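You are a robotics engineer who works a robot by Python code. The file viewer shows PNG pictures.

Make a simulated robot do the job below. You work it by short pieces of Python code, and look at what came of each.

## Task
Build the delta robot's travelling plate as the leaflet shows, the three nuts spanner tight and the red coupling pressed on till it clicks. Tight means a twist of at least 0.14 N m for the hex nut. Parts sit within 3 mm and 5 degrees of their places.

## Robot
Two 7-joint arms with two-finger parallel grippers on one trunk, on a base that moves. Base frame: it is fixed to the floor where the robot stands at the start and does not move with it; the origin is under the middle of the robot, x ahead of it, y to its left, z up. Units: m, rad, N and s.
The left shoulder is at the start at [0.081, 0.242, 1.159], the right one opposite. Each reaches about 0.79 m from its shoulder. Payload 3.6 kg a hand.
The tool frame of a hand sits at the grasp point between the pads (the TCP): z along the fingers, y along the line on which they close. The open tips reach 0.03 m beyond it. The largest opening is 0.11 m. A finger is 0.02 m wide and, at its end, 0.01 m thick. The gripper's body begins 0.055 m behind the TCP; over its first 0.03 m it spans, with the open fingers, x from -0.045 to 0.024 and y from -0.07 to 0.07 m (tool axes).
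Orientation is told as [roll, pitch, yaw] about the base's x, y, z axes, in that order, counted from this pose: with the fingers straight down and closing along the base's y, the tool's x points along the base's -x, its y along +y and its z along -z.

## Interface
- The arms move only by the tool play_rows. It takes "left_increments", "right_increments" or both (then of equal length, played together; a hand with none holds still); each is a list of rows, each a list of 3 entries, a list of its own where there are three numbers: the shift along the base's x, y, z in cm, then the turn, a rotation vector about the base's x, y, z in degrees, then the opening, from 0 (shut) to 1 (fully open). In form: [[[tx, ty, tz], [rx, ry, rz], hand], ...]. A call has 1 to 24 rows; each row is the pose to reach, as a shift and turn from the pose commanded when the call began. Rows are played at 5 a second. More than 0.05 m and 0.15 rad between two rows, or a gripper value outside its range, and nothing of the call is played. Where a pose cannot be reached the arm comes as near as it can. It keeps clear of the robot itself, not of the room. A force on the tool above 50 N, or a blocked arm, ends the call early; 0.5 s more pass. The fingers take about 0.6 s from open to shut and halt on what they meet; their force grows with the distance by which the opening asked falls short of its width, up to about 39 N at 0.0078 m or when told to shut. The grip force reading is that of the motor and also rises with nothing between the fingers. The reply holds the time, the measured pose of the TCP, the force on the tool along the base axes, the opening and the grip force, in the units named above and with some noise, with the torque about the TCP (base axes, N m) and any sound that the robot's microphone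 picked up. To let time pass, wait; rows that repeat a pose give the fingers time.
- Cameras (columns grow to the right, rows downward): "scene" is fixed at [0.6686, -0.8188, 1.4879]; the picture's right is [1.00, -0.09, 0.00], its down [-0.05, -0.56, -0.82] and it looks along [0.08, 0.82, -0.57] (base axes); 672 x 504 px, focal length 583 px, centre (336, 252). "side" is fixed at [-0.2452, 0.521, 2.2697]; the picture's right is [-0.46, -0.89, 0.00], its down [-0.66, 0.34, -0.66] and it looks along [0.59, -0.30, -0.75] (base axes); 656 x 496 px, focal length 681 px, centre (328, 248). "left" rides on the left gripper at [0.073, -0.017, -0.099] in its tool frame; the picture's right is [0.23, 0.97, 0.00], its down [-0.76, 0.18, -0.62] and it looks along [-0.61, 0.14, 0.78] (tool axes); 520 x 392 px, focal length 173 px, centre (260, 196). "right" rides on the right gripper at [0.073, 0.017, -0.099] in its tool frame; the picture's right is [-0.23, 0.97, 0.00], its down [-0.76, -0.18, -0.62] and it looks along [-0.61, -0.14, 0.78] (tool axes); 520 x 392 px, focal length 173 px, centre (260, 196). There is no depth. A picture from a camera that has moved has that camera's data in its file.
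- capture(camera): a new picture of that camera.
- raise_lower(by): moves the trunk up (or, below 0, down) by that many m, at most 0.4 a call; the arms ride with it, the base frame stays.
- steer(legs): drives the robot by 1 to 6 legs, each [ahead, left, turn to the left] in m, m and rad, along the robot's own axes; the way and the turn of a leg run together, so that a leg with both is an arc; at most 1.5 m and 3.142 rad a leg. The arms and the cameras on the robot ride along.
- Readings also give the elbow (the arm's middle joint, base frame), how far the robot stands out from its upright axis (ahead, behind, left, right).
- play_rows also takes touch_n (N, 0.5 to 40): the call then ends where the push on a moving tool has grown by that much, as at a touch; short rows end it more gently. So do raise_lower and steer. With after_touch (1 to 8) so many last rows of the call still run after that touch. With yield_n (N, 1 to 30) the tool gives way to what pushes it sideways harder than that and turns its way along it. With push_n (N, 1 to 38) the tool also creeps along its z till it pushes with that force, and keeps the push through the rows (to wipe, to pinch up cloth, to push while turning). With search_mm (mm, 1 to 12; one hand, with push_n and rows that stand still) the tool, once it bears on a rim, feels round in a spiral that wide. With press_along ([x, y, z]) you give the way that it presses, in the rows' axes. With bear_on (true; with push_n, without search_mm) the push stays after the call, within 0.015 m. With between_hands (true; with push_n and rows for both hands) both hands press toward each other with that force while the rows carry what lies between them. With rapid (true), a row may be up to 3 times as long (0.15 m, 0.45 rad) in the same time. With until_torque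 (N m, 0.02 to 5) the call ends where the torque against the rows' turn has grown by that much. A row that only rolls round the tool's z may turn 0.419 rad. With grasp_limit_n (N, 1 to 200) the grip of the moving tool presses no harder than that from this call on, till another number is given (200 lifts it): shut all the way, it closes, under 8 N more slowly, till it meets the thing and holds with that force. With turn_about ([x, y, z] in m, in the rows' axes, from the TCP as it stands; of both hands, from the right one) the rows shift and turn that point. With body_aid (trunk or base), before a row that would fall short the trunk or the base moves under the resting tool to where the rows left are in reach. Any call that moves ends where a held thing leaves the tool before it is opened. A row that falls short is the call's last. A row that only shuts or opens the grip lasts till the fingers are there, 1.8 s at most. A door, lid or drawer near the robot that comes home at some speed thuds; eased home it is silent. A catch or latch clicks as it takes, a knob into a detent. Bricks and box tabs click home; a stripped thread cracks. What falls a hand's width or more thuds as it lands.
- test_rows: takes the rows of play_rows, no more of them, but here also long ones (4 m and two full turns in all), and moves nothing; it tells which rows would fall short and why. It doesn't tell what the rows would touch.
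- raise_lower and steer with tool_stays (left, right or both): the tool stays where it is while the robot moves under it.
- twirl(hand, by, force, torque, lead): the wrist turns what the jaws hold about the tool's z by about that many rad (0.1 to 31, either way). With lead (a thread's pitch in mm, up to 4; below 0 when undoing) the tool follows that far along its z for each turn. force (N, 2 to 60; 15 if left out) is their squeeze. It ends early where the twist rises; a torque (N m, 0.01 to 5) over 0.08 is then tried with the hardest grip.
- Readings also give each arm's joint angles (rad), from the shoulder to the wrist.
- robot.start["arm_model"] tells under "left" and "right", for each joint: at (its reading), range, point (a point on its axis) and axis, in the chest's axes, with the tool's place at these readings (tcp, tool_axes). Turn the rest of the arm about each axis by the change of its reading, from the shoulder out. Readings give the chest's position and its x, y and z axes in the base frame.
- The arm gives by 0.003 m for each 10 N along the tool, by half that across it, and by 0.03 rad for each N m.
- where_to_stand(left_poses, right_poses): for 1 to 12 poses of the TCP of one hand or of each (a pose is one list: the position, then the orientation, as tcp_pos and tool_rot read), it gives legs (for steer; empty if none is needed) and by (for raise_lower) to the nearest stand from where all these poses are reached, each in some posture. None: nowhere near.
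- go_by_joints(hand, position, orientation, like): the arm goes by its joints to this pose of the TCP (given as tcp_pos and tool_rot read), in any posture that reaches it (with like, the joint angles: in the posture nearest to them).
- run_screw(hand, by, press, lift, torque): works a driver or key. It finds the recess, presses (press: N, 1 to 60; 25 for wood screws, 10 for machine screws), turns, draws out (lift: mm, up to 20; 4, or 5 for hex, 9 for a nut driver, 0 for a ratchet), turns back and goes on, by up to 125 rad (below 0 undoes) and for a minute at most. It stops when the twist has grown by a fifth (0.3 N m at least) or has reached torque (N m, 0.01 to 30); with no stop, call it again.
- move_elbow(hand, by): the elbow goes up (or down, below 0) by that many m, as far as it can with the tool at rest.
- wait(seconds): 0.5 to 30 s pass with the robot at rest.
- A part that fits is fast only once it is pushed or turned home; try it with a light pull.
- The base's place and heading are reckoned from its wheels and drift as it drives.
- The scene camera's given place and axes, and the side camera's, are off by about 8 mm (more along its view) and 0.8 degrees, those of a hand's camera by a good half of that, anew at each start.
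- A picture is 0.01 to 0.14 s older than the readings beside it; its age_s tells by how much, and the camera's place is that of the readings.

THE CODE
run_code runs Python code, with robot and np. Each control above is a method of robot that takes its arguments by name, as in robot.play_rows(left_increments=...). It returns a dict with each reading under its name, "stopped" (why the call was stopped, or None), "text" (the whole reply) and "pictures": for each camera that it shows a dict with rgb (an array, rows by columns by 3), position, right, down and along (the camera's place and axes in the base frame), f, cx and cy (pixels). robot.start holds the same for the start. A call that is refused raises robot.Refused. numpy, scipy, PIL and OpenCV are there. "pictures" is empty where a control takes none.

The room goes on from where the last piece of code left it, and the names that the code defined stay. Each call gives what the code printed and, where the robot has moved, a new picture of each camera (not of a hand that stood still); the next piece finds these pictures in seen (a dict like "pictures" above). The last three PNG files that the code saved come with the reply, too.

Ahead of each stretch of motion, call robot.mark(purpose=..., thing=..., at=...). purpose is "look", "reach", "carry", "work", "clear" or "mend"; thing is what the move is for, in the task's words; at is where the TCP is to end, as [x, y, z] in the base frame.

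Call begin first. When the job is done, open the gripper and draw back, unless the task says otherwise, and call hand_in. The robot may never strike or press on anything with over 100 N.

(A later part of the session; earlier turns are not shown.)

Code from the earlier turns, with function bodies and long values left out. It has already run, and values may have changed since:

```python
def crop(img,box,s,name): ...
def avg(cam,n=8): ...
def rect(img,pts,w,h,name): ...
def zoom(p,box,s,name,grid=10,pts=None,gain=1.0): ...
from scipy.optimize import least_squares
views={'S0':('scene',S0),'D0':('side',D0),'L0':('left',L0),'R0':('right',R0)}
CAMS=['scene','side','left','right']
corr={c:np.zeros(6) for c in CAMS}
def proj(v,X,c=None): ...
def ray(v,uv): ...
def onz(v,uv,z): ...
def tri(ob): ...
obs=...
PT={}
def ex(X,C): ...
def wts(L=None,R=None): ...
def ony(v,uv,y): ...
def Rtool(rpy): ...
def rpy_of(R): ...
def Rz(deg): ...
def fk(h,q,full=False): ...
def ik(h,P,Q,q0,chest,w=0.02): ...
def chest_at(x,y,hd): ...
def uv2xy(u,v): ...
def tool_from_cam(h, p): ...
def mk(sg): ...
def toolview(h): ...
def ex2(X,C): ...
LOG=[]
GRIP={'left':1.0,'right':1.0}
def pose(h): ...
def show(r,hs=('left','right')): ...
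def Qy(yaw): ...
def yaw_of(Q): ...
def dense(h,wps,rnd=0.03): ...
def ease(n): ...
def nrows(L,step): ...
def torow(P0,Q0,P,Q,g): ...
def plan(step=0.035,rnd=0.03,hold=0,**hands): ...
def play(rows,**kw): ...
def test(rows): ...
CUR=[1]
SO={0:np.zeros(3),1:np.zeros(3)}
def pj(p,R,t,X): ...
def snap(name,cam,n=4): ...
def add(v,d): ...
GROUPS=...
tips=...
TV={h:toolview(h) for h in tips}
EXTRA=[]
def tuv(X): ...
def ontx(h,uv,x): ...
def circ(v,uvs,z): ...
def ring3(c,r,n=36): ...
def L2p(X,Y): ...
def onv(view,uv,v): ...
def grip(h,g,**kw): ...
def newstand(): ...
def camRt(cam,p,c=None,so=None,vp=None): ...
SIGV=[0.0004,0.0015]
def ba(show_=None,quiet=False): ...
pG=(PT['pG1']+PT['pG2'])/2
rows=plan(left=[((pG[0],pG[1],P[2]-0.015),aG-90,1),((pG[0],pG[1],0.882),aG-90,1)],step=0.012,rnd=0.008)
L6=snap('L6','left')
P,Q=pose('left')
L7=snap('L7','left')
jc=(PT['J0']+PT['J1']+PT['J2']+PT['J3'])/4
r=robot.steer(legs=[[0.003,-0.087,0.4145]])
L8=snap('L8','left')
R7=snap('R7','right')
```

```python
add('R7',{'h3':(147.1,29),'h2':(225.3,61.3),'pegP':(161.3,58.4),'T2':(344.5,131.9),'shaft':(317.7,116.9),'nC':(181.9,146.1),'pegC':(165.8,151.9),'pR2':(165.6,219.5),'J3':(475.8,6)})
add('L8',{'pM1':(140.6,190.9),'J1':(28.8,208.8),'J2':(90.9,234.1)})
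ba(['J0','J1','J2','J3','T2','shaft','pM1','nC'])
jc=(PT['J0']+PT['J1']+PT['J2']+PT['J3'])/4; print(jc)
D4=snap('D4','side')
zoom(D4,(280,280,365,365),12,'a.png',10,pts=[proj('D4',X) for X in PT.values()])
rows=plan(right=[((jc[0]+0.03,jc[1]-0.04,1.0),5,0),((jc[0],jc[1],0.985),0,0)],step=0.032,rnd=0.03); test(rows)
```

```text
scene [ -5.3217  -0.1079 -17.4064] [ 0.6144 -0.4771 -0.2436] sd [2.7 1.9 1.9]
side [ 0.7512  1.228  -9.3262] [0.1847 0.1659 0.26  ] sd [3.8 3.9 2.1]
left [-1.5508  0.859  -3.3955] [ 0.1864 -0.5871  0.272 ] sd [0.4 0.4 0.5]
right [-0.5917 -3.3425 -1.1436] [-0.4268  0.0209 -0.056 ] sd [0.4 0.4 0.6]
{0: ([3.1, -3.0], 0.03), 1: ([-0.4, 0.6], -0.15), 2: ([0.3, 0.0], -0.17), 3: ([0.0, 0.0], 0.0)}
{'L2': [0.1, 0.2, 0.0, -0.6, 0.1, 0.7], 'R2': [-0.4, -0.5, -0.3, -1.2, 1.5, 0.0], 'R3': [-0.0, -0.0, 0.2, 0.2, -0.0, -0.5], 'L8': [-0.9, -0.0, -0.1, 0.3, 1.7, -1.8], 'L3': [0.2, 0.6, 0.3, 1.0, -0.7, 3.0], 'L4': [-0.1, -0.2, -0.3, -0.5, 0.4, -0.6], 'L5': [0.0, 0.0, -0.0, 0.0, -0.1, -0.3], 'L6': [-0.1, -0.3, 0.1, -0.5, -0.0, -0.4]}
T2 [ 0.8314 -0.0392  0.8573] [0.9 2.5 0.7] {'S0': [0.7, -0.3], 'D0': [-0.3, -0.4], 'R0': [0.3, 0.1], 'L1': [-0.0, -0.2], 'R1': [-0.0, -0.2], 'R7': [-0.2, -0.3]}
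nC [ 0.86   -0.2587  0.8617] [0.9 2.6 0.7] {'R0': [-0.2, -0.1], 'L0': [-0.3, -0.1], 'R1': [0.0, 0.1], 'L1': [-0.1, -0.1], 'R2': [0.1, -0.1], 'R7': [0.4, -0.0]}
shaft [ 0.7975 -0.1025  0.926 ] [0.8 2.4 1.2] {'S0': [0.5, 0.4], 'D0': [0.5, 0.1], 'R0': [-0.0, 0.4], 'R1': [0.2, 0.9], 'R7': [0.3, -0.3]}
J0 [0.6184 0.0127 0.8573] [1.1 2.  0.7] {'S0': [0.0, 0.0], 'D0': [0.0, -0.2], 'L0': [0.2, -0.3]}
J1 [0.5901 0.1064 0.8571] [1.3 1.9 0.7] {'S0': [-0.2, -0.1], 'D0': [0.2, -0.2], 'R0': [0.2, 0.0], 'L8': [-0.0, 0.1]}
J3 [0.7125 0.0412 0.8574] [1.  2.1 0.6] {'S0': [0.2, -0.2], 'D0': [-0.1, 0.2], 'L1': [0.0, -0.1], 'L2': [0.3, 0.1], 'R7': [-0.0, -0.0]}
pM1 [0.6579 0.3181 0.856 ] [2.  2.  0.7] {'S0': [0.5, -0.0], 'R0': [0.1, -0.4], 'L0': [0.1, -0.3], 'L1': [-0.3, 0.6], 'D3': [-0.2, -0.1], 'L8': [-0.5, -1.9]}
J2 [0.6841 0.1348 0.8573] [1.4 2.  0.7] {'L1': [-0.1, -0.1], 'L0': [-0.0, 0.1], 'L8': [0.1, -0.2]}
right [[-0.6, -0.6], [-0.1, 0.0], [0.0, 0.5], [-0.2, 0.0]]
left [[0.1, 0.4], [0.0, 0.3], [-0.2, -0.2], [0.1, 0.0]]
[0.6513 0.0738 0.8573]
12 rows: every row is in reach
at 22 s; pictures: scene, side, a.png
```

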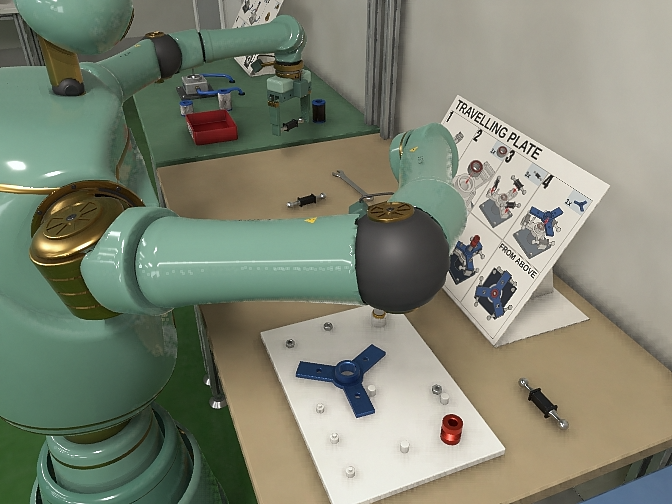

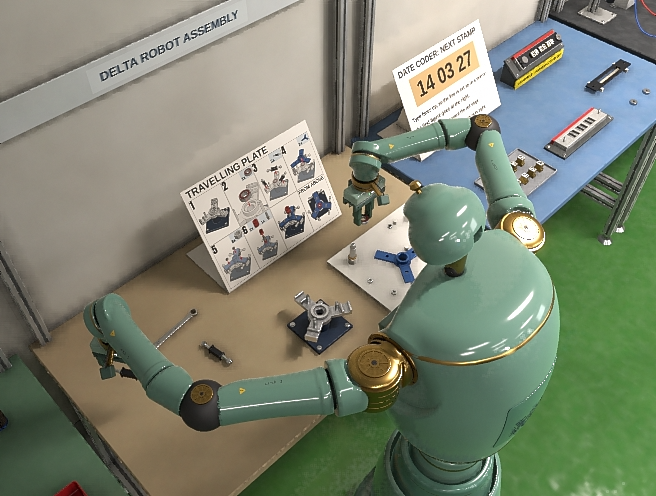

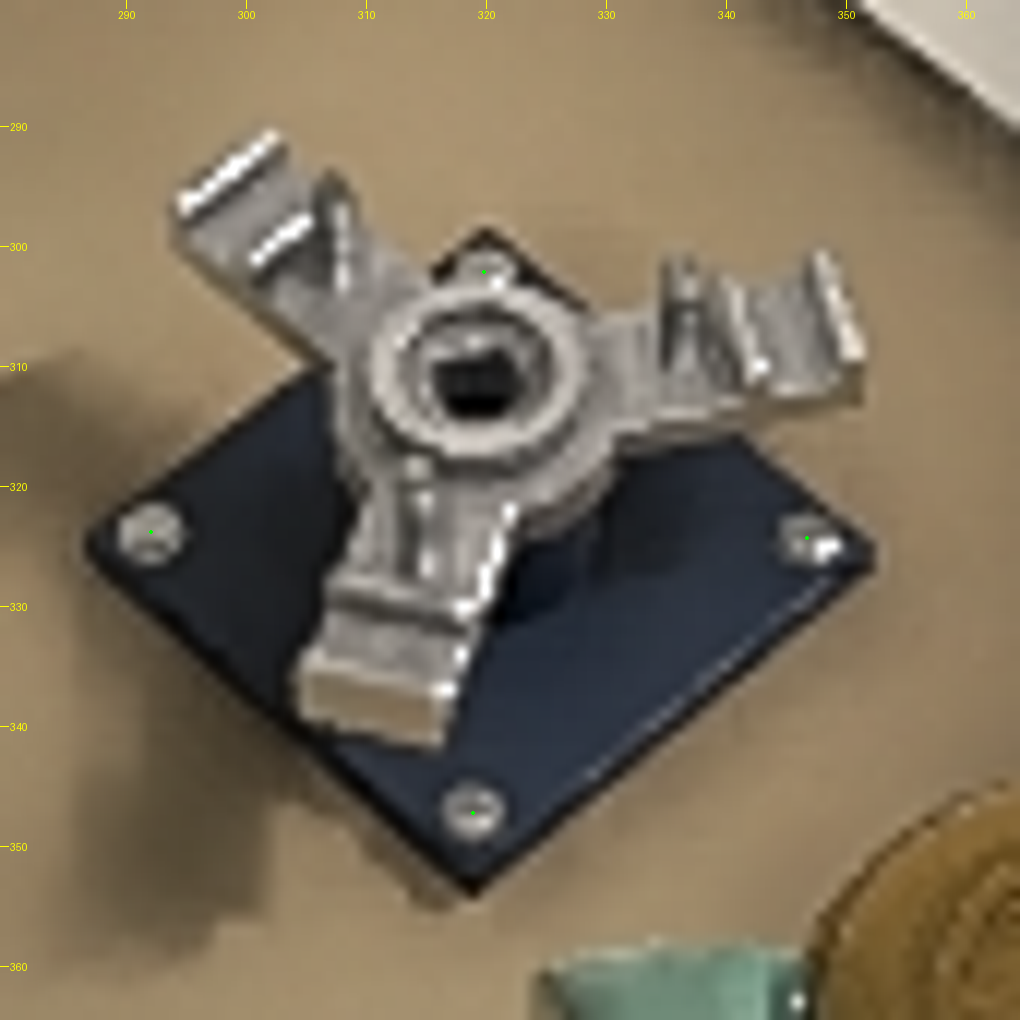

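```python
print(views['R7'][1]['vp']*1000,views['L8'][1]['vp']*1000)
for h,v in(('right','R7'),('left','L8')):
    P,Q=pose(h); P2,Q2=tool_from_cam(h,views[v][1]); print(h,P,np.degrees(rpy_of(Q)),P2,np.degrees(rpy_of(Q2)))
    Cp=np.array(r['chest position']);Cx=np.array(r['chest axes']).T
    a,b=fk(h,r[h+'_joint angles']); print('  fk',Cp+Cx@a,np.degrees(rpy_of(Cx@b)), r[h+'_tcp_pos'])
print(r['text'])
print(LOG[-2]['chest position'],LOG[-2]['chest axes'],LOG[-2]['robot x, y, heading'])
```

```text
[-0.1406  4.4866 -0.0751  1.8733 -0.3348  7.9387] [-0.9067 -0.0254 -0.0742  0.2584  1.6986 -1.8044]
right [ 0.8357 -0.1585  0.9934] [ 0.1308 -0.1684 15.1585] [ 0.8357 -0.1585  0.9934] [ 0.1308 -0.1684 15.1585]
  fk [ 0.8362 -0.1605  0.9931] [ 0.0934  0.0255 15.2524] [0.8368, -0.1583, 0.9923]
left [0.677  0.5357 0.9819] [  0.0621   0.1386 -41.3834] [0.677  0.5357 0.9819] [  0.0621   0.1386 -41.3834]
  fk [0.6776 0.5328 0.9831] [  0.0633   0.0968 -41.6701] [0.6772, 0.5331, 0.9826]
time_s: 21.7
left_tcp_pos: [0.6772, 0.5331, 0.9826]
left_tool_rot: [0.0, 0.003, -0.726]
left_contact_force: [0.3, -0.9, -1.3]
left_ft_torque: [0.01, -0.02, 0.04]
left_finger_gap: 0.099
left_finger_force: 13.7
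left_joint angles: [1.737, 1.033, -1.524, 1.105, 2.192, -1.967, -0.328]
left_elbow: [0.4041, 0.4337, 1.1627]
right_tcp_pos: [0.8368, -0.1583, 0.9923]
right_tool_rot: [0.001, 0.0, 0.268]
right_contact_force: [0.1, -0.2, -0.8]
right_ft_torque: [-0.01, 0.0, -0.03]
right_finger_gap: 0.0313
right_finger_force: 18.6
right_joint angles: [2.002, 0.761, -1.845, 1.836, -1.937, 1.723, -2.581]
right_elbow: [0.7467, -0.4334, 1.2197]
trunk travel left (down, up): [-0.278, 0.485]
robot x, y, heading: [0.3071, -0.1161, 0.315]
stands out: [0.616, 0.318, 0.584, 0.507]
chest position: [0.3658, -0.0993, 1.1646]
chest axes: [[0.9367, 0.3069, -0.1684], [-0.3113, 0.9503, 0.0], [0.16, 0.0524, 0.9857]]
[0.3544, -0.0366, 1.1647] [[0.982, -0.0857, -0.1683], [0.0869, 0.9962, -0.0001], [0.1677, -0.0146, 0.9857]] [0.2958, -0.0271, -0.09]
at 22 s; pictures: none, as the robot has not moved
```

```python
import inspect
def ba(show_=None,quiet=False):
    names=[n for n in obs if len(obs[n])>=2]; ks=[k for k in SO if k!=CUR[0]]
    byv={}
    for i,n in enumerate(names):
        for v,uv in obs[n].items(): byv.setdefault(v,[]).append((i,*uv))
    byv={v:(np.array(a)[:,0].astype(int),np.array(a)[:,1:]) for v,a in byv.items()}
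    hv=[v for v in byv if views[v][0] in('left','right')]
    n1=24+3*len(ks); n0=n1+6*len(hv)
    x0=np.concatenate([corr[c] for c in CAMS]+[SO[k] for k in ks]+[views[v][1].get('vp',np.zeros(6)) for v in hv]+[PT[n] if n in PT else tri(obs[n]) for n in names])
    def f(x):
        C={c:x[6*i:6*i+6] for i,c in enumerate(CAMS)}; so={k:x[24+3*i:27+3*i] for i,k in enumerate(ks)}; XX=x[n0:].reshape(-1,3); X=dict(zip(names,XX)); r=[]
        vp=dict(zip(hv,x[n1:n0].reshape(-1,6)))
        for c in CAMS:
            s=(np.array([.005,.005,.012]),0.008) if c in('scene','side') else (0.003,0.005)
            r+=[C[c][:3]/s[0],C[c][3:]/s[1]]
        for k in ks: r.append(so[k]/[.01,.01,.02])
        r.append((x[n1:n0].reshape(-1,6)/np.repeat(SIGV,3)).ravel())
        for v,(ii,uv) in byv.items():
            cam,p=views[v]; R,t=camRt(cam,p,C[cam],so,vp.get(v)); e=((pj(p,R,t,XX[ii])-uv)/0.35).ravel(); r.append(e/(1+(e/2)**2)**.25)
        for g in GROUPS:
            z=np.array([X[n][2] for n in g if n in X]); r.append((z-z.mean())/0.0003)
        for h in tips:
            R,t=camRt(h,TV[h][1],C[h]); r.append(((pj(TV[h][1],R,t,[a for a,b in tips[h]])-[b for a,b in tips[h]])/0.5).ravel())
        for e in EXTRA: r.append(np.atleast_1d(e(X,C)))
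        return np.concatenate(r)
    s=least_squares(f,x0,x_scale=0.001,max_nfev=25,ftol=1e-5)
    for i,c in enumerate(CAMS): corr[c]=s.x[6*i:6*i+6]
    for i,k in enumerate(ks): SO[k]=s.x[24+3*i:27+3*i]
    for v,w in zip(hv,s.x[n1:n0].reshape(-1,6)): views[v][1]['vp']=w
    PT.update(zip(names,s.x[n0:].reshape(-1,3)))
    cov=np.linalg.inv(s.jac.T@s.jac); sd=np.sqrt(np.diag(cov)); print('cost',round(s.cost,1),len(s.fun),len(s.x),s.nfev)
    for i,c in enumerate(CAMS): print(c,corr[c][:3]*1000,np.degrees(corr[c][3:]),'sd',np.round(sd[6*i:6*i+3]*1000,1))
    print({k:(np.round(o[:2]*1000,1).tolist(),round(float(np.degrees(o[2])),2)) for k,o in SO.items()})
    if not quiet: print({v:np.round(views[v][1]['vp']*1000,1).tolist() for v in [v for v in views if v in hv][-8:]})
    for i,n in enumerate(names):
        if show_ is None or n in show_: print(n,PT[n],np.round(sd[n0+3*i:n0+3*i+3]*1000,1),{v:np.round(proj(v,PT[n])-uv,1).tolist() for v,uv in list(obs[n].items())[-6:]})
    if not quiet:
        for h in tips: print(h,np.round([proj(TV[h],X)-uv for X,uv in tips[h]],1).tolist())
add('D4',{'J2':(292.1,323.8),'J1':(318.8,347.0),'hub':(319.3,310.1),'s0':(307.1,294.8),'s1':(314.3,318.5),'s2':(336.2,302.2)})
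add('S0',{'hub':(286.9,240.1),'s0':(308.3,225.4),'s1':(269.2,222.4),'s2':(280.5,243.3)})
GROUPS.append(['s0','s1','s2'])
ba(['J0','J1','J2','J3','T2','shaft','pM1','nC','hub','s0','s1','s2'])
jc=(PT['J0']+PT['J1']+PT['J2']+PT['J3'])/4; print(jc)
```

```text
cost 80.9 504 216 6
scene [ -4.8616  -1.0137 -18.4364] [ 0.5474 -0.4733 -0.2371] sd [2.1 1.7 1.6]
side [ 0.7722  1.1044 -9.36  ] [0.1904 0.1672 0.2487] sd [3.4 3.4 1.8]
left [-1.5991  0.7924 -3.3153] [ 0.1502 -0.5599  0.224 ] sd [0.3 0.3 0.5]
right [-0.4023 -3.4502 -1.1005] [-0.479  -0.0916 -0.0085] sd [0.3 0.3 0.5]
{0: ([3.3, -2.4], -0.64), 1: ([0.2, 1.5], -0.87), 2: ([1.0, 1.0], -0.89), 3: ([0.0, 0.0], 0.0)}
{'L3': [0.2, 0.5, 0.3, 1.2, -0.8, 1.8], 'R3': [0.1, -0.1, 0.2, 0.2, -0.3, -0.6], 'L4': [-0.1, -0.2, -0.2, -0.5, 0.3, -0.9], 'L5': [-0.0, -0.0, -0.0, 0.1, -0.0, -0.3], 'R6': [0.1, 0.3, -0.1, 1.1, -0.1, 0.2], 'L6': [-0.1, -0.3, 0.0, -0.5, 0.0, -0.6], 'L8': [0.1, -0.1, 0.1, -1.0, -0.3, 0.7], 'R7': [-0.1, 0.1, -0.1, -0.3, -0.5, -0.0]}
T2 [ 0.8329 -0.0451  0.8571] [0.7 0.7 0.7] {'S0': [0.5, -0.3], 'D0': [-0.3, -0.4], 'R0': [0.3, 0.1], 'L1': [-0.1, -0.3], 'R1': [0.0, -0.4], 'R7': [-0.3, -0.2]}
nC [ 0.8593 -0.265   0.8614] [0.7 0.7 0.6] {'R0': [-0.2, -0.1], 'L0': [-0.3, -0.1], 'R1': [0.1, 0.1], 'L1': [-0.1, -0.0], 'R2': [0.2, -0.1], 'R7': [0.3, -0.2]}
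shaft [ 0.7983 -0.1078  0.9259] [0.6 0.6 0.9] {'S0': [0.3, 0.3], 'D0': [0.4, 0.1], 'R0': [0.0, 0.3], 'R1': [0.3, 0.6], 'R7': [0.1, -0.3]}
J0 [0.6206 0.0093 0.857 ] [0.8 0.9 0.6] {'S0': [0.0, 0.1], 'D0': [-0.0, -0.2], 'L0': [0.2, -0.3]}
J1 [0.5933 0.1034 0.8568] [0.7 0.8 0.6] {'S0': [-0.2, -0.2], 'D0': [0.2, -0.2], 'R0': [0.2, 0.0], 'L8': [0.1, 0.3], 'D4': [0.1, 0.2]}
J3 [0.7148 0.0364 0.857 ] [0.6 0.7 0.5] {'S0': [0.1, -0.0], 'D0': [0.1, 0.2], 'L1': [-0.1, -0.2], 'L2': [0.2, -0.0], 'R7': [0.0, 0.0]}
pM1 [0.6632 0.3141 0.8556] [0.7 0.7 0.6] {'S0': [0.2, -0.0], 'R0': [0.1, -0.6], 'L0': [0.1, -0.4], 'L1': [-0.3, 0.3], 'D3': [-0.1, 0.0], 'L8': [-0.1, -0.1]}
J2 [0.6879 0.1308 0.8569] [0.7 0.8 0.6] {'L1': [-0.0, -0.0], 'L0': [-0.0, 0.1], 'L8': [-0.1, 0.1], 'D4': [-0.1, 0.1]}
hub [0.6542 0.0697 0.9164] [0.8 1.  0.9] {'D4': [-0.0, -0.0], 'S0': [-0.0, 0.0]}
s0 [0.6953 0.082  0.938 ] [0.8 1.  0.7] {'D4': [-0.0, 0.2], 'S0': [0.1, 0.1]}
s1 [0.6233 0.0996 0.938 ] [0.8 1.1 0.7] {'D4': [-0.1, 0.1], 'S0': [0.0, 0.2]}
s2 [0.6427 0.0282 0.9378] [0.8 1.1 0.7] {'D4': [0.1, -0.5], 'S0': [-0.2, -0.3]}
right [[-0.4, -0.6], [0.1, 0.0], [0.2, 0.4], [-0.1, -0.1]]
left [[0.1, 0.2], [-0.0, 0.1], [-0.1, -0.2], [0.1, 0.0]]
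[0.6542 0.0699 0.8569]
at 22 s; pictures: none, as the robot has not moved
```

```python
H=PT['hub'].copy()
robot.mark(purpose='carry',thing='bearing',at=[float(H[0]),float(H[1]),0.946])
rows=plan(right=[((H[0]+0.025,H[1]-0.03,1.0),3,0),((H[0],H[1],0.985),0,0)],step=0.032,rnd=0.03)
r=play(rows)
P,Q=pose('right');print(P,np.degrees(rpy_of(Q)))
R8=snap('R8','right')
zoom(R8,(150,40,380,230),6.5,'a.png',10,pts=[proj('R8',X) for X in PT.values()]+list(proj('R8',ring3(H,0.0165))))
```

```text
t 25.3 stopped None
  right [0.6536, 0.069, 0.9844] [-0.1  0.   0.5] F [-0.3, 0.2, -0.9] T [0.03, -0.02, 0.01] gap 0.0313 18.4 q [ 1.89  0.02 -1.68  1.72 -1.97  1.75 -1.69]
  | right joints allow a turn about the tool's z of: [5.061, -1.396]
[0.6525 0.07   0.9857] [-0.1569 -0.0135  0.2988]
at 25 s; pictures: scene, right, side, a.png
```

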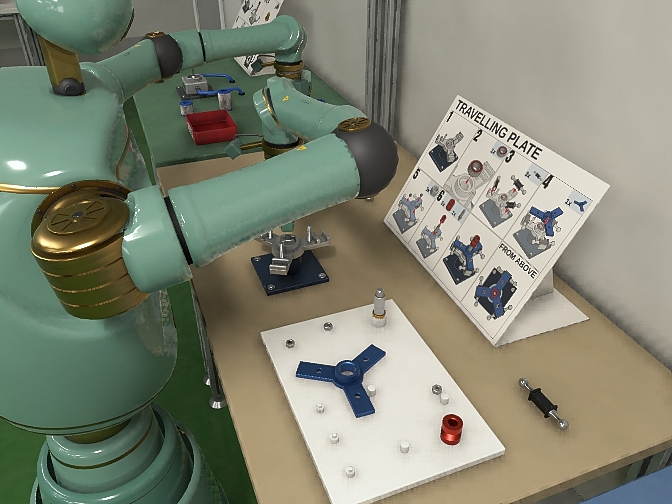

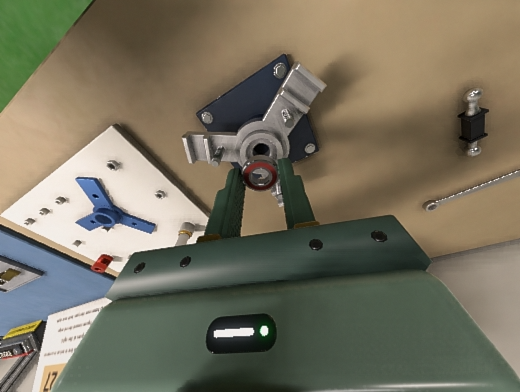

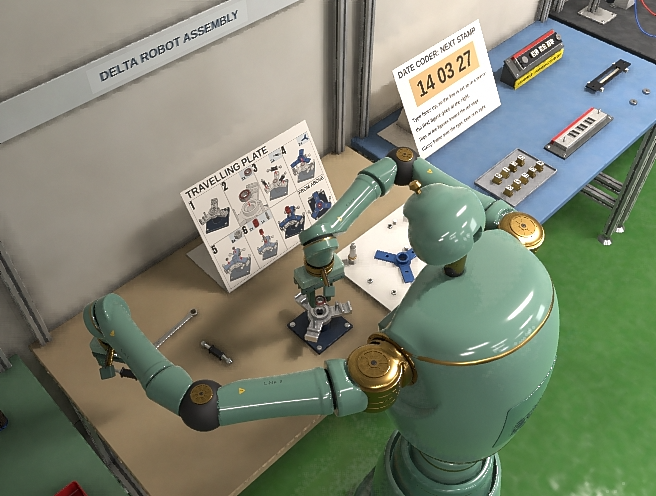

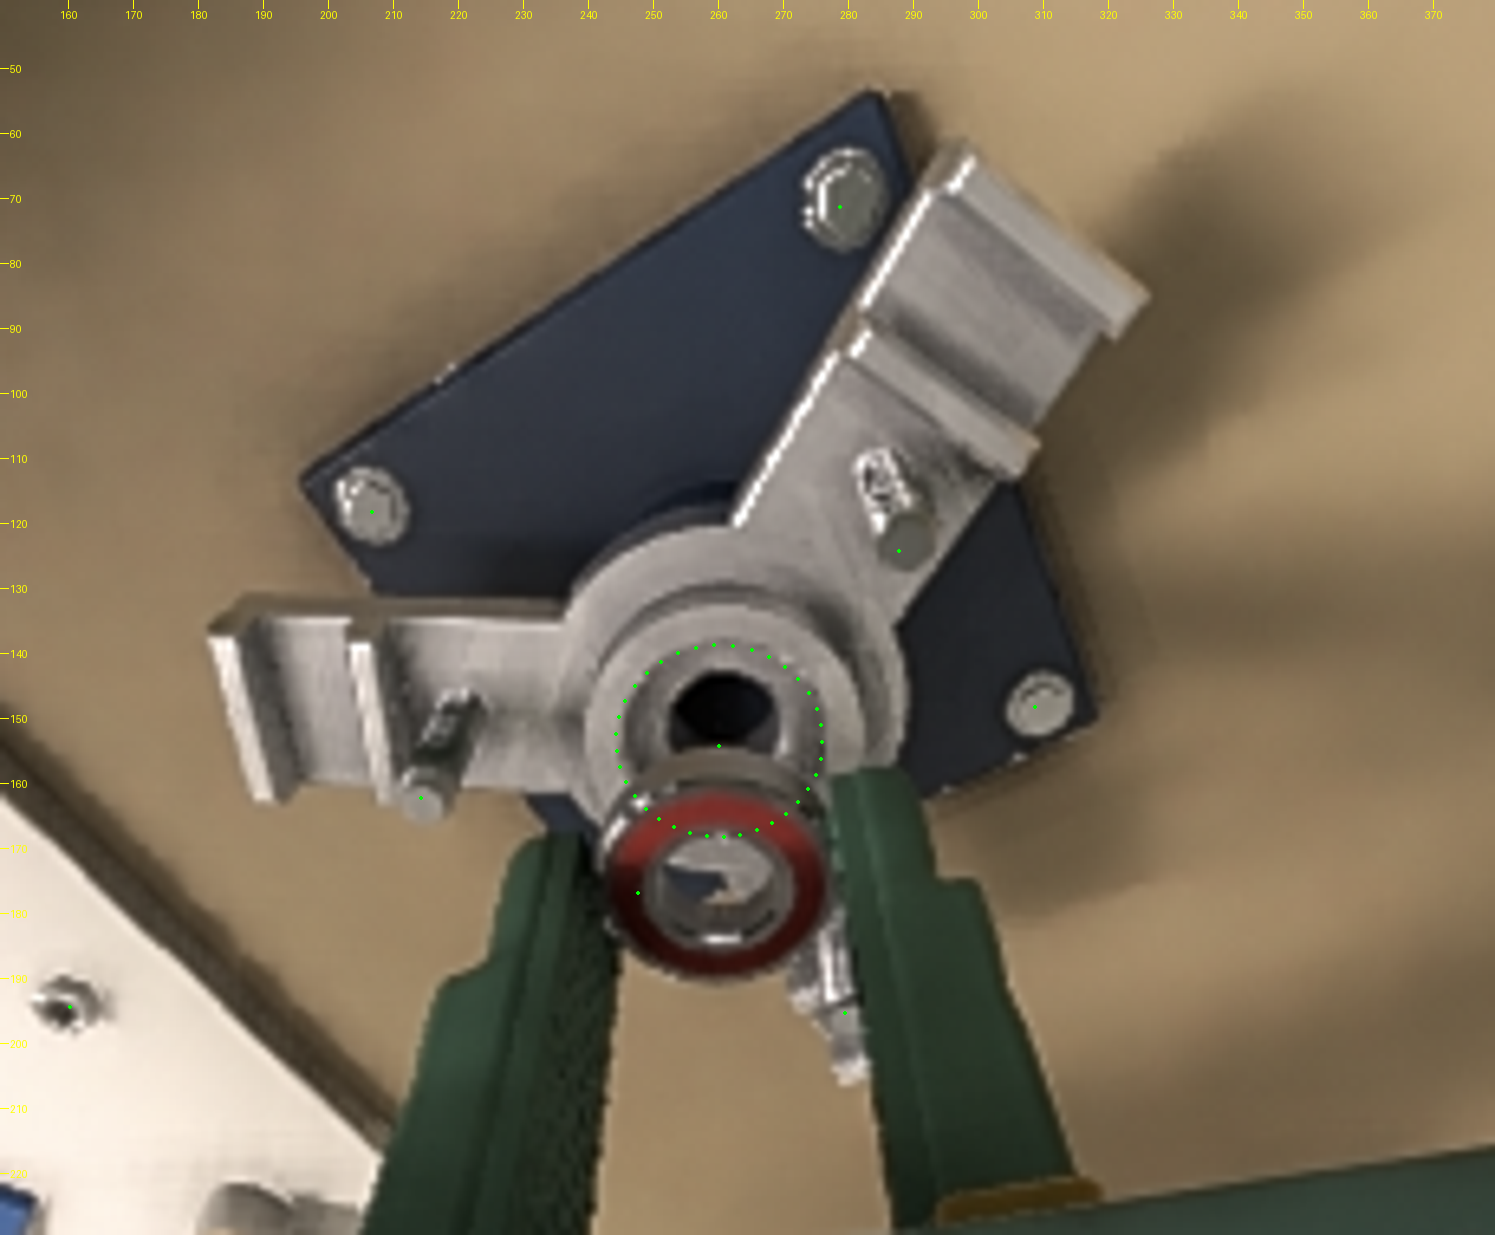

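```python
def Zm(box,s): return lambda X,Y:(box[0]+X/s-.5,box[1]+Y/s-.5)
z8=Zm((150,40),6.5)
add('R8',{'J1':z8(845,199),'J0':z8(373,505),'J2':z8(1040,703),'s1':z8(906,540),'s2':z8(424,802),'nB':z8(66,1005)})
ba(['J0','J1','J2','J3','hub','s0','s1','s2'])
jc=(PT['J0']+PT['J1']+PT['J2']+PT['J3'])/4; print(jc)
d=PT['J3']-PT['J0']+PT['J2']-PT['J1']; phi=np.degrees(np.arctan2(d[1],d[0])); print(phi)
for z in (0.913,0.915,0.917):
    print(z)
    for k,pp in((1,[(975,152),(1150,295),(1115,338),(948,195),(872,330),(1041,440),(1015,480),(850,360)]),(2,[(208,637),(232,635),(272,800),(255,800),(350,643),(370,643),(397,802),(380,802)])):
        print(np.round([1000*(Rz(-phi-120*k)@(onz('R8',z8(*q),z)-jc))[:2] for q in pp],1).tolist())
    zl=Zm((190,0),6)
    print(np.round([1000*(Rz(-phi)@(onz('L1',zl(*q),z)-jc))[:2] for q in [(440,577),(536,557),(430,492),(527,473)]],1).tolist())
zoom(R8,(228,112,296,195),15,'a.png',10,gain=1.2)
```

```text
cost 85.4 522 222 5
scene [ -4.1289  -0.9309 -18.6174] [ 0.5587 -0.5058 -0.2155] sd [2.  1.7 1.6]
side [ 0.0858  1.5381 -9.607 ] [0.2069 0.1847 0.2481] sd [3.3 3.3 1.8]
left [-1.59    0.81   -3.4236] [ 0.1525 -0.5576  0.2292] sd [0.3 0.3 0.5]
right [-0.5136 -3.469  -0.9948] [-0.4853 -0.0558  0.004 ] sd [0.3 0.3 0.5]
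{0: ([2.9, -2.0], -0.65), 1: ([-0.1, 1.8], -0.87), 2: ([0.7, 1.3], -0.89), 3: ([0.0, 0.0], 0.0)}
{'R3': [0.1, -0.1, 0.3, 0.2, -0.3, -0.6], 'L4': [-0.1, -0.2, -0.2, -0.5, 0.4, -0.9], 'L5': [-0.0, 0.0, -0.0, 0.1, 0.0, -0.3], 'R6': [0.1, 0.3, -0.1, 1.0, -0.1, 0.1], 'L6': [-0.1, -0.3, 0.0, -0.5, 0.0, -0.5], 'L8': [0.0, -0.1, 0.1, -0.7, -0.1, 0.4], 'R7': [-0.3, 0.2, -0.0, 0.1, -0.0, -0.0], 'R8': [0.2, -0.2, -0.2, -0.1, -0.6, 0.3]}
J0 [0.6201 0.0099 0.857 ] [0.6 0.6 0.6] {'S0': [-0.1, 0.1], 'D0': [-0.0, -0.1], 'L0': [0.2, -0.3], 'R8': [-0.0, 0.1]}
J1 [0.5929 0.1041 0.8569] [0.5 0.5 0.6] {'S0': [-0.2, -0.2], 'D0': [0.1, -0.1], 'R0': [0.3, -0.0], 'L8': [0.1, 0.2], 'D4': [0.1, 0.3], 'R8': [-0.1, 0.1]}
J3 [0.7146 0.0367 0.8571] [0.5 0.6 0.5] {'S0': [0.1, -0.0], 'D0': [0.1, 0.2], 'L1': [-0.1, -0.2], 'L2': [0.2, -0.0], 'R7': [0.1, 0.0]}
J2 [0.6875 0.1314 0.857 ] [0.6 0.5 0.6] {'L1': [0.1, -0.0], 'L0': [0.1, 0.1], 'L8': [-0.1, 0.1], 'D4': [-0.1, 0.1], 'R8': [-0.2, 0.0]}
hub [0.6539 0.0702 0.9165] [0.7 0.9 0.9] {'D4': [-0.0, -0.1], 'S0': [-0.0, 0.0]}
s0 [0.695  0.0824 0.9382] [0.7 0.9 0.7] {'D4': [-0.0, 0.1], 'S0': [0.1, 0.1]}
s1 [0.6225 0.1003 0.9382] [0.5 0.5 0.7] {'D4': [-0.1, 0.2], 'S0': [-0.2, 0.1], 'R8': [0.0, 0.1]}
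s2 [0.6432 0.0284 0.9381] [0.6 0.6 0.7] {'D4': [0.0, -0.8], 'S0': [0.3, -0.4], 'R8': [-0.1, -0.3]}
right [[-0.5, -0.6], [0.1, 0.0], [0.3, 0.4], [0.0, -0.1]]
left [[0.1, 0.3], [0.0, 0.2], [-0.2, -0.2], [0.1, 0.0]]
[0.6538 0.0705 0.857 ]
15.993052123273117
0.913
[[79.0, 13.4], [79.4, -15.1], [73.5, -14.7], [74.0, 13.5], [57.7, 13.0], [59.3, -14.6], [53.5, -15.0], [53.4, 13.4]]
[[79.6, -13.5], [75.8, -13.9], [76.0, 14.3], [78.9, 14.4], [58.0, -13.1], [54.9, -13.2], [55.0, 14.2], [57.8, 14.2]]
[[79.6, -14.3], [79.0, 15.3], [57.5, -14.0], [57.4, 14.6]]
0.915
[[78.9, 13.7], [79.2, -14.4], [73.4, -14.0], [74.0, 13.8], [57.8, 13.3], [59.4, -14.0], [53.6, -14.3], [53.6, 13.7]]
[[78.7, -14.3], [75.0, -14.7], [75.2, 13.2], [78.0, 13.3], [57.3, -13.9], [54.3, -13.9], [54.3, 13.1], [57.2, 13.1]]
[[79.3, -14.3], [78.7, 15.2], [57.3, -14.0], [57.2, 14.5]]
0.917
[[78.7, 14.1], [79.1, -13.8], [73.4, -13.4], [73.9, 14.2], [57.9, 13.6], [59.4, -13.3], [53.8, -13.7], [53.7, 14.1]]
[[77.8, -15.0], [74.1, -15.4], [74.3, 12.1], [77.1, 12.2], [56.7, -14.6], [53.7, -14.7], [53.7, 12.0], [56.5, 12.0]]
[[79.0, -14.3], [78.4, 15.0], [57.1, -14.0], [57.0, 14.4]]
at 25 s; pictures: a.png
```

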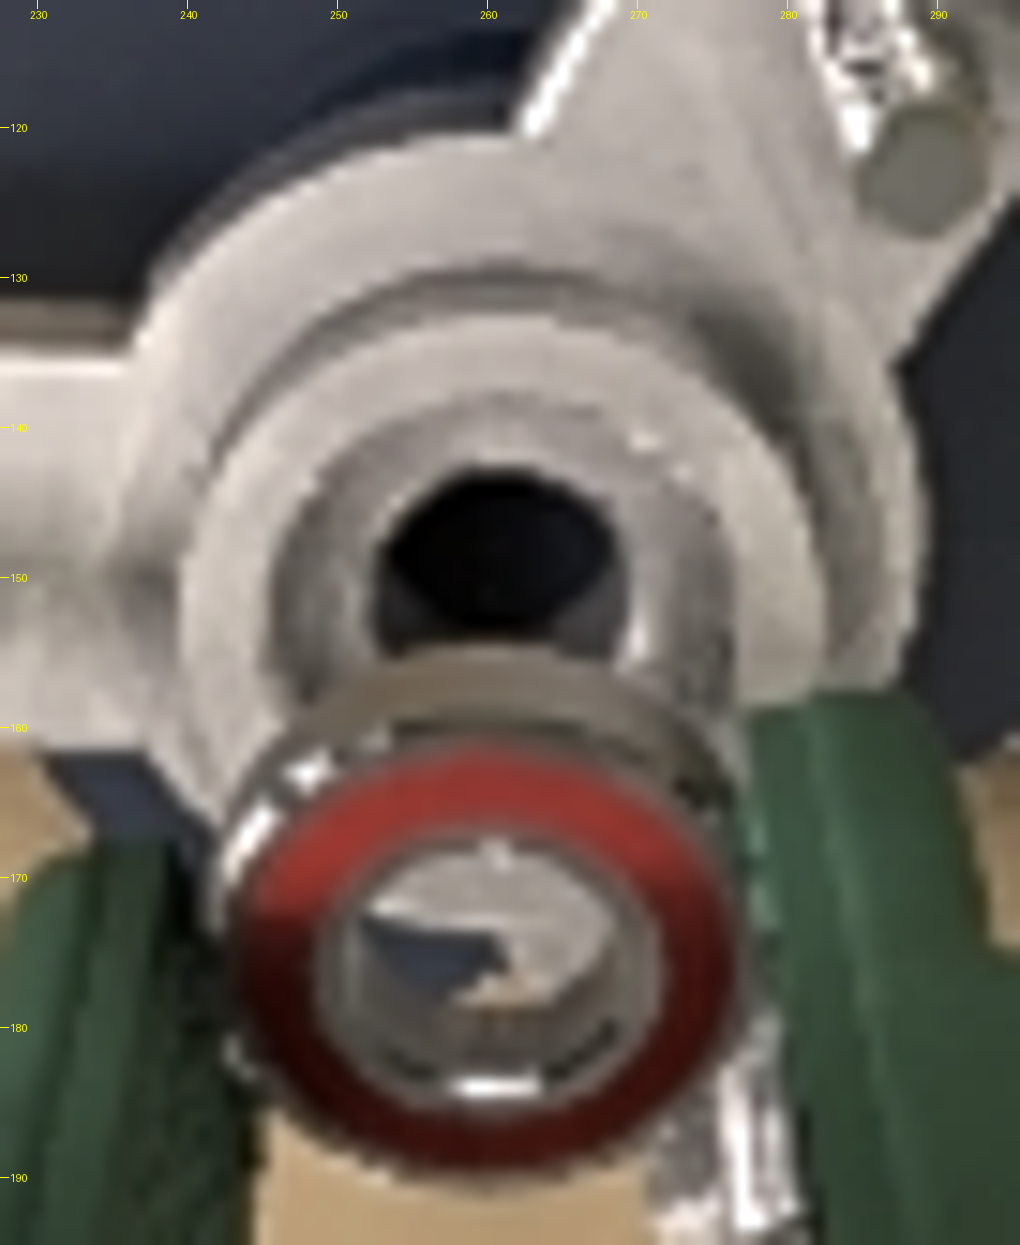

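```python
zz=Zm((228,112),15)
for z in (0.915,0.9165,0.918):
    print(z,circ('R8',[zz(*q) for q in [(180,610),(200,500),(270,400),(380,335),(500,313),(620,330),(740,410),(805,520),(825,620),(190,720)]],z),
      circ('R8',[zz(*q) for q in [(270,600),(295,500),(370,425),(500,392),(620,420),(700,500),(737,600),(280,690)]],z))
for z in (0.024,0.0253,0.027):
    print(z,circ(TV['right'],[zz(*q) for q in [(490,750),(490,1180),(240,965),(740,965),(310,815),(670,820),(310,1120),(670,1120)]],z),circ(TV['right'],[zz(*q) for q in [(490,828),(490,1110),(313,968),(667,968)]],z))
for z in (0.906,0.908,0.910):
    print(z,circ('R8',[zz(*q) for q in [(372,620),(385,550),(430,487),(500,467),(570,490),(615,550),(628,620)]],z), circ('R8',[zz(*q) for q in [(135,345),(200,255),(300,183),(400,147),(510,135),(895,375),(925,500),(918,620)]],z))
```

```text
0.915 (array([0.6551, 0.0701, 0.915 ]), np.float64(0.022619690064515856)) (array([0.6539, 0.0704, 0.915 ]), np.float64(0.016297168551117812))
0.9165 (array([0.6544, 0.0703, 0.9165]), np.float64(0.022417763361260525)) (array([0.6532, 0.0706, 0.9165]), np.float64(0.016151683201466288))
0.918 (array([0.6537, 0.0704, 0.918 ]), np.float64(0.022215836658026504)) (array([0.6525, 0.0707, 0.918 ]), np.float64(0.016006197851832504))
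0.024 (array([-0.0003,  0.0001,  0.024 ]), np.float64(0.013995677496952193)) (array([0.0001, 0.0002, 0.024 ]), np.float64(0.009506154943407676))
0.0253 (array([-0.0011, -0.0001,  0.0253]), np.float64(0.014145280211028335)) (array([-0.0007, -0.    ,  0.0253]), np.float64(0.009607768215096148))
0.027 (array([-0.0021, -0.0004,  0.027 ]), np.float64(0.01434091452943559)) (array([-0.0018, -0.0002,  0.027 ]), np.float64(0.009740647108842622))
0.906 (array([0.6559, 0.07  , 0.906 ]), np.float64(0.009370495100854788)) (array([0.6545, 0.0706, 0.906 ]), np.float64(0.0304400548586047))
0.908 (array([0.655 , 0.0701, 0.908 ]), np.float64(0.009264631124713658)) (array([0.6536, 0.0708, 0.908 ]), np.float64(0.030096155714913458))
0.91 (array([0.6541, 0.0703, 0.91  ]), np.float64(0.009158767148589122)) (array([0.6528, 0.071 , 0.91  ]), np.float64(0.029752256571226345))
at 25 s; pictures: none, as the robot has not moved
```

```python
r=play(plan(right=[((0.6531,0.0703,0.9535),0,0)],step=0.009))
P,Q=pose('right');print(P,np.degrees(rpy_of(Q)))
R9=snap('R9','right')
Hc=np.array([0.6539,0.0703,0.9165])
zoom(R9,(220,125,305,205),13,'a.png',10,pts=list(proj('R9',ring3(Hc,0.0224)))+list(proj('R9',ring3(Hc,0.0162))),gain=1.2)
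print(P+Q@np.array([-0.0009,0,0.0343]))
```

```text
t 26.8 stopped None
  right [0.6561, 0.0696, 0.9526] [ 0.1 -0.1 -0.1] F [0.5, -0.1, 0.2] T [0.01, -0.04, 0.0] gap 0.0313 18.6 q [ 1.82  0.02 -1.7   1.72 -2.04  1.72 -1.66]
  | right joints allow a turn about the tool's z of: [5.061, -1.396]
[0.654  0.0698 0.9523] [ 0.3074 -0.0725 -0.2854]
[0.655  0.0699 0.918 ]
at 27 s; pictures: scene, right, side, a.png
```

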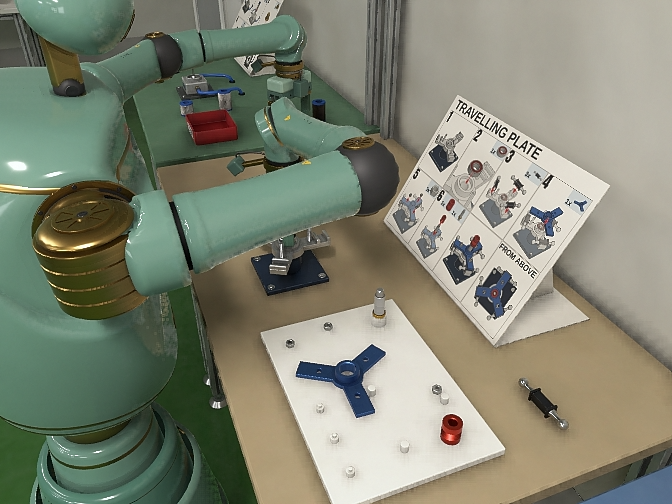

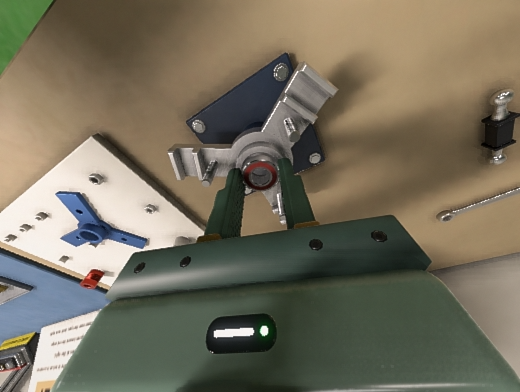

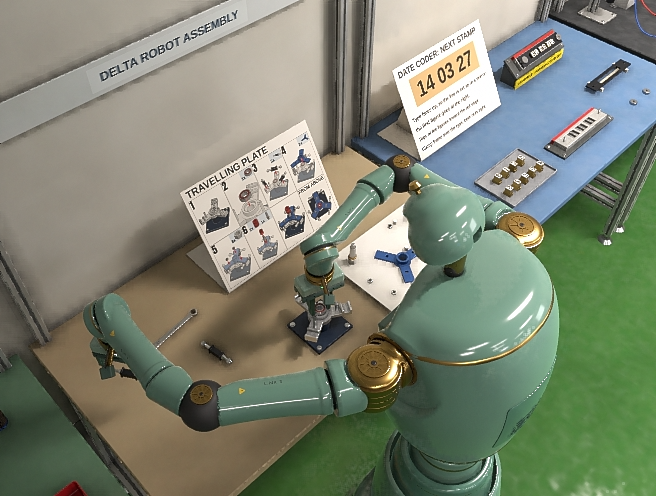

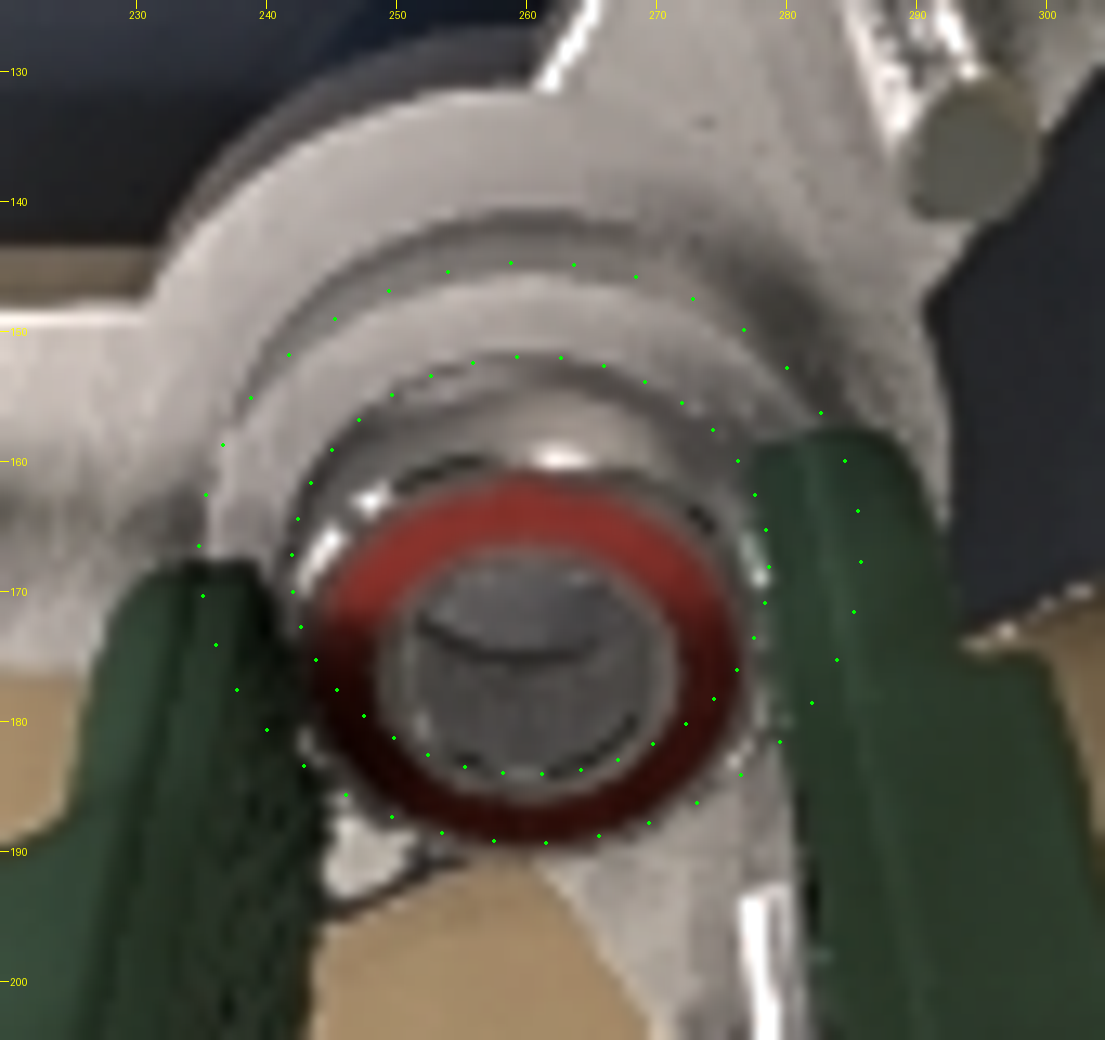

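```python
def mmrows(h,steps,g=None):
    g=GRIP[h] if g is None else g
    return {h+'_increments':[[[s[0]/10,s[1]/10,s[2]/10],[0,0,s[3] if len(s)>3 else 0],g] for s in steps]}
r=play(mmrows('right',[(-0.7,0.3,-0.5),(-0.7,0.3,-1.5),(-0.7,0.3,-2.5),(-0.7,0.3,-3.5),(-0.7,0.3,-4.5),(-0.7,0.3,-5.5),(-0.7,0.3,-6.5),(-0.7,0.3,-7.5)]),touch_n=4)
P,Q=pose('right');print(P,np.degrees(rpy_of(Q)))
R10=snap('R10','right')
zoom(R10,(220,125,305,205),13,'a.png',10,pts=list(proj('R10',ring3(Hc,0.0224)))+list(proj('R10',ring3(Hc,0.0162))),gain=1.2)
```

```text
t 28.4 stopped stopped in row 5 (right hand): the force on the tool changed by as much as was asked; the commanded pose now lies on the row's line, as far along as the tool got
  right [0.655, 0.0695, 0.9506] [ 0.  -0.1 -0.1] F [1.0, -1.1, 0.6] T [-0.06, 0.01, 0.06] gap 0.0313 18.1 q [ 1.82  0.02 -1.7   1.72 -2.04  1.71 -1.66]
  | right joints allow a turn about the tool's z of: [5.061, -1.396]
  | stopped in row 5 (right hand): the force on the tool changed by as much as was asked; the commanded pose now lies on the row's line, as far along as the tool got
[0.6531 0.0688 0.9507] [ 0.1428  0.0287 -0.2887]
at 28 s; pictures: scene, side, a.png
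```

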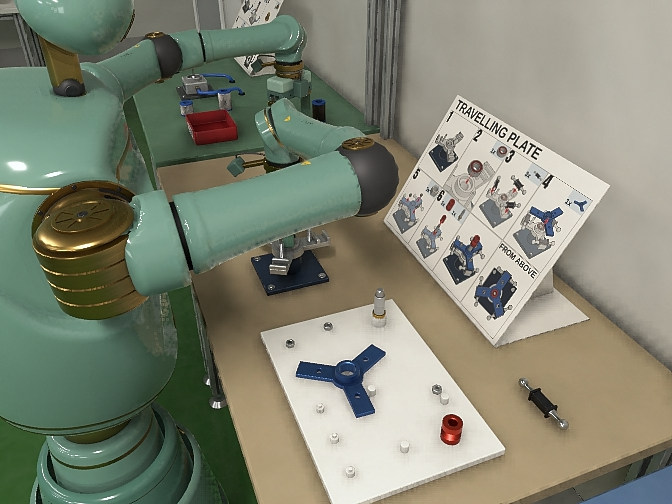

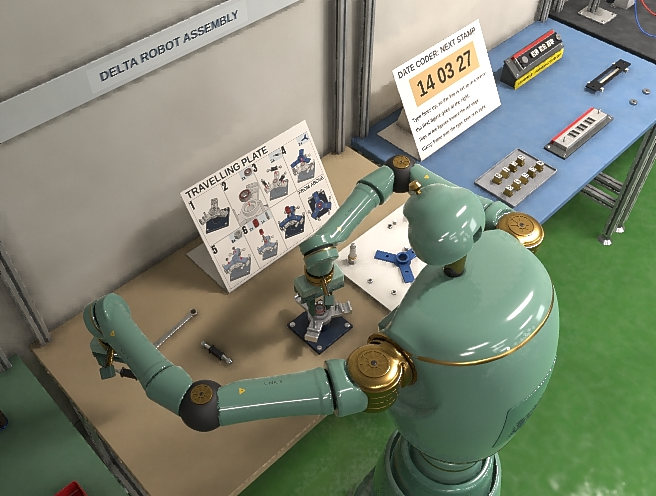

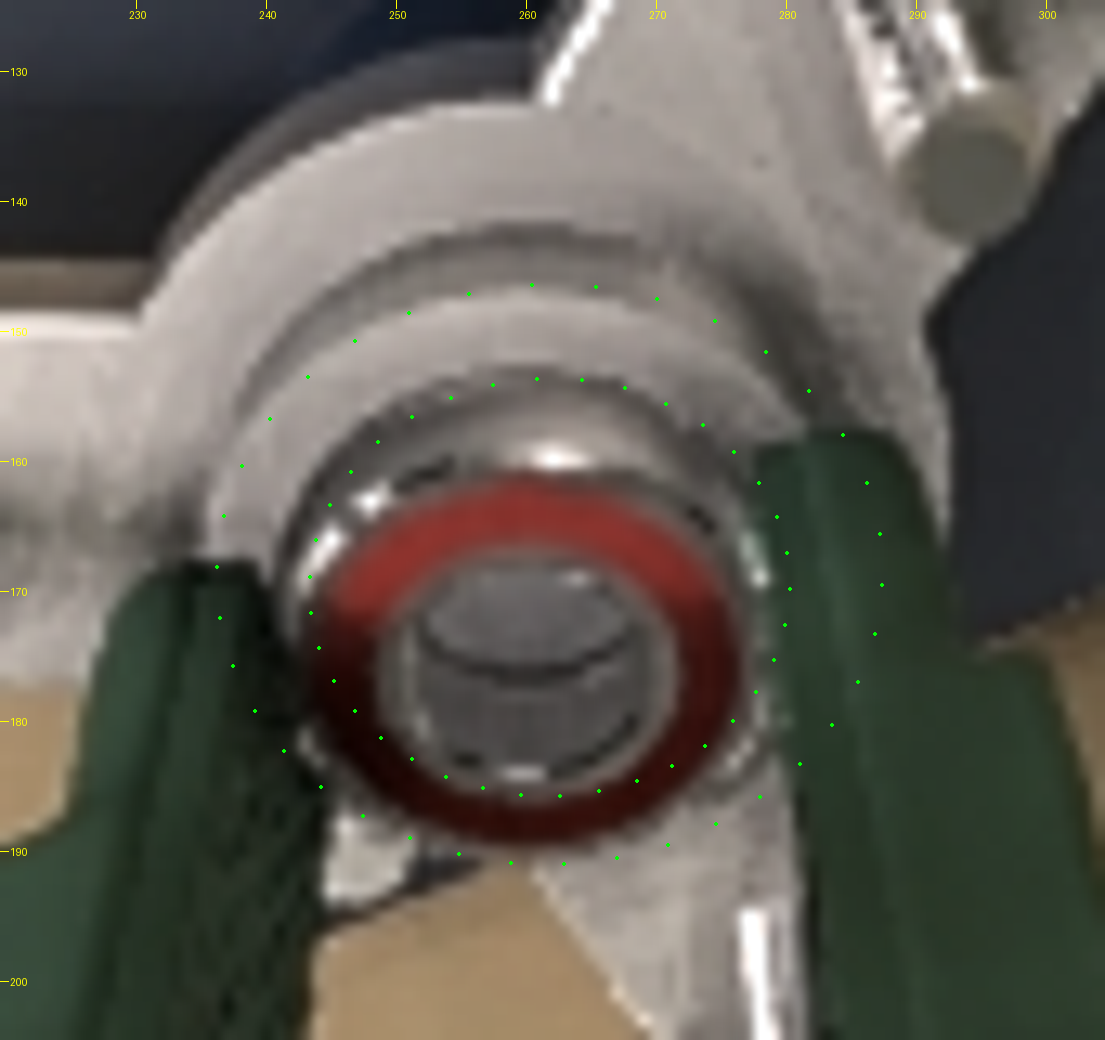

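```python
robot.mark(purpose='work',thing='bearing',at=[0.6535,0.0698,0.9465])
r=play(mmrows('right',[(0,0,0)]*3),push_n=9,search_mm=2)
P,Q=pose('right');print(P,np.degrees(rpy_of(Q)))
R11=snap('R11','right')
zoom(R11,(220,125,305,205),13,'a.png',10,pts=list(proj('R11',ring3(Hc,0.0224)))+list(proj('R11',ring3(Hc,0.0162))),gain=1.2)
```

```text
t 45.3 stopped None
  right [0.6553, 0.0674, 0.9513] [ 0.3 -0.1 -1. ] F [1.4, 4.1, 8.1] T [-0.03, -0.03, 0.06] gap 0.0313 18.7 q [ 1.84  0.02 -1.73  1.72 -2.01  1.68 -1.63]
  | right joints allow a turn about the tool's z of: [5.061, -1.396]
  | the right tool went since the first touch: [0.0004, -0.0012, 0.0]
[0.6543 0.0683 0.9513] [ 0.1597 -0.1192 -1.2104]
at 45 s; pictures: scene, side, a.png
```

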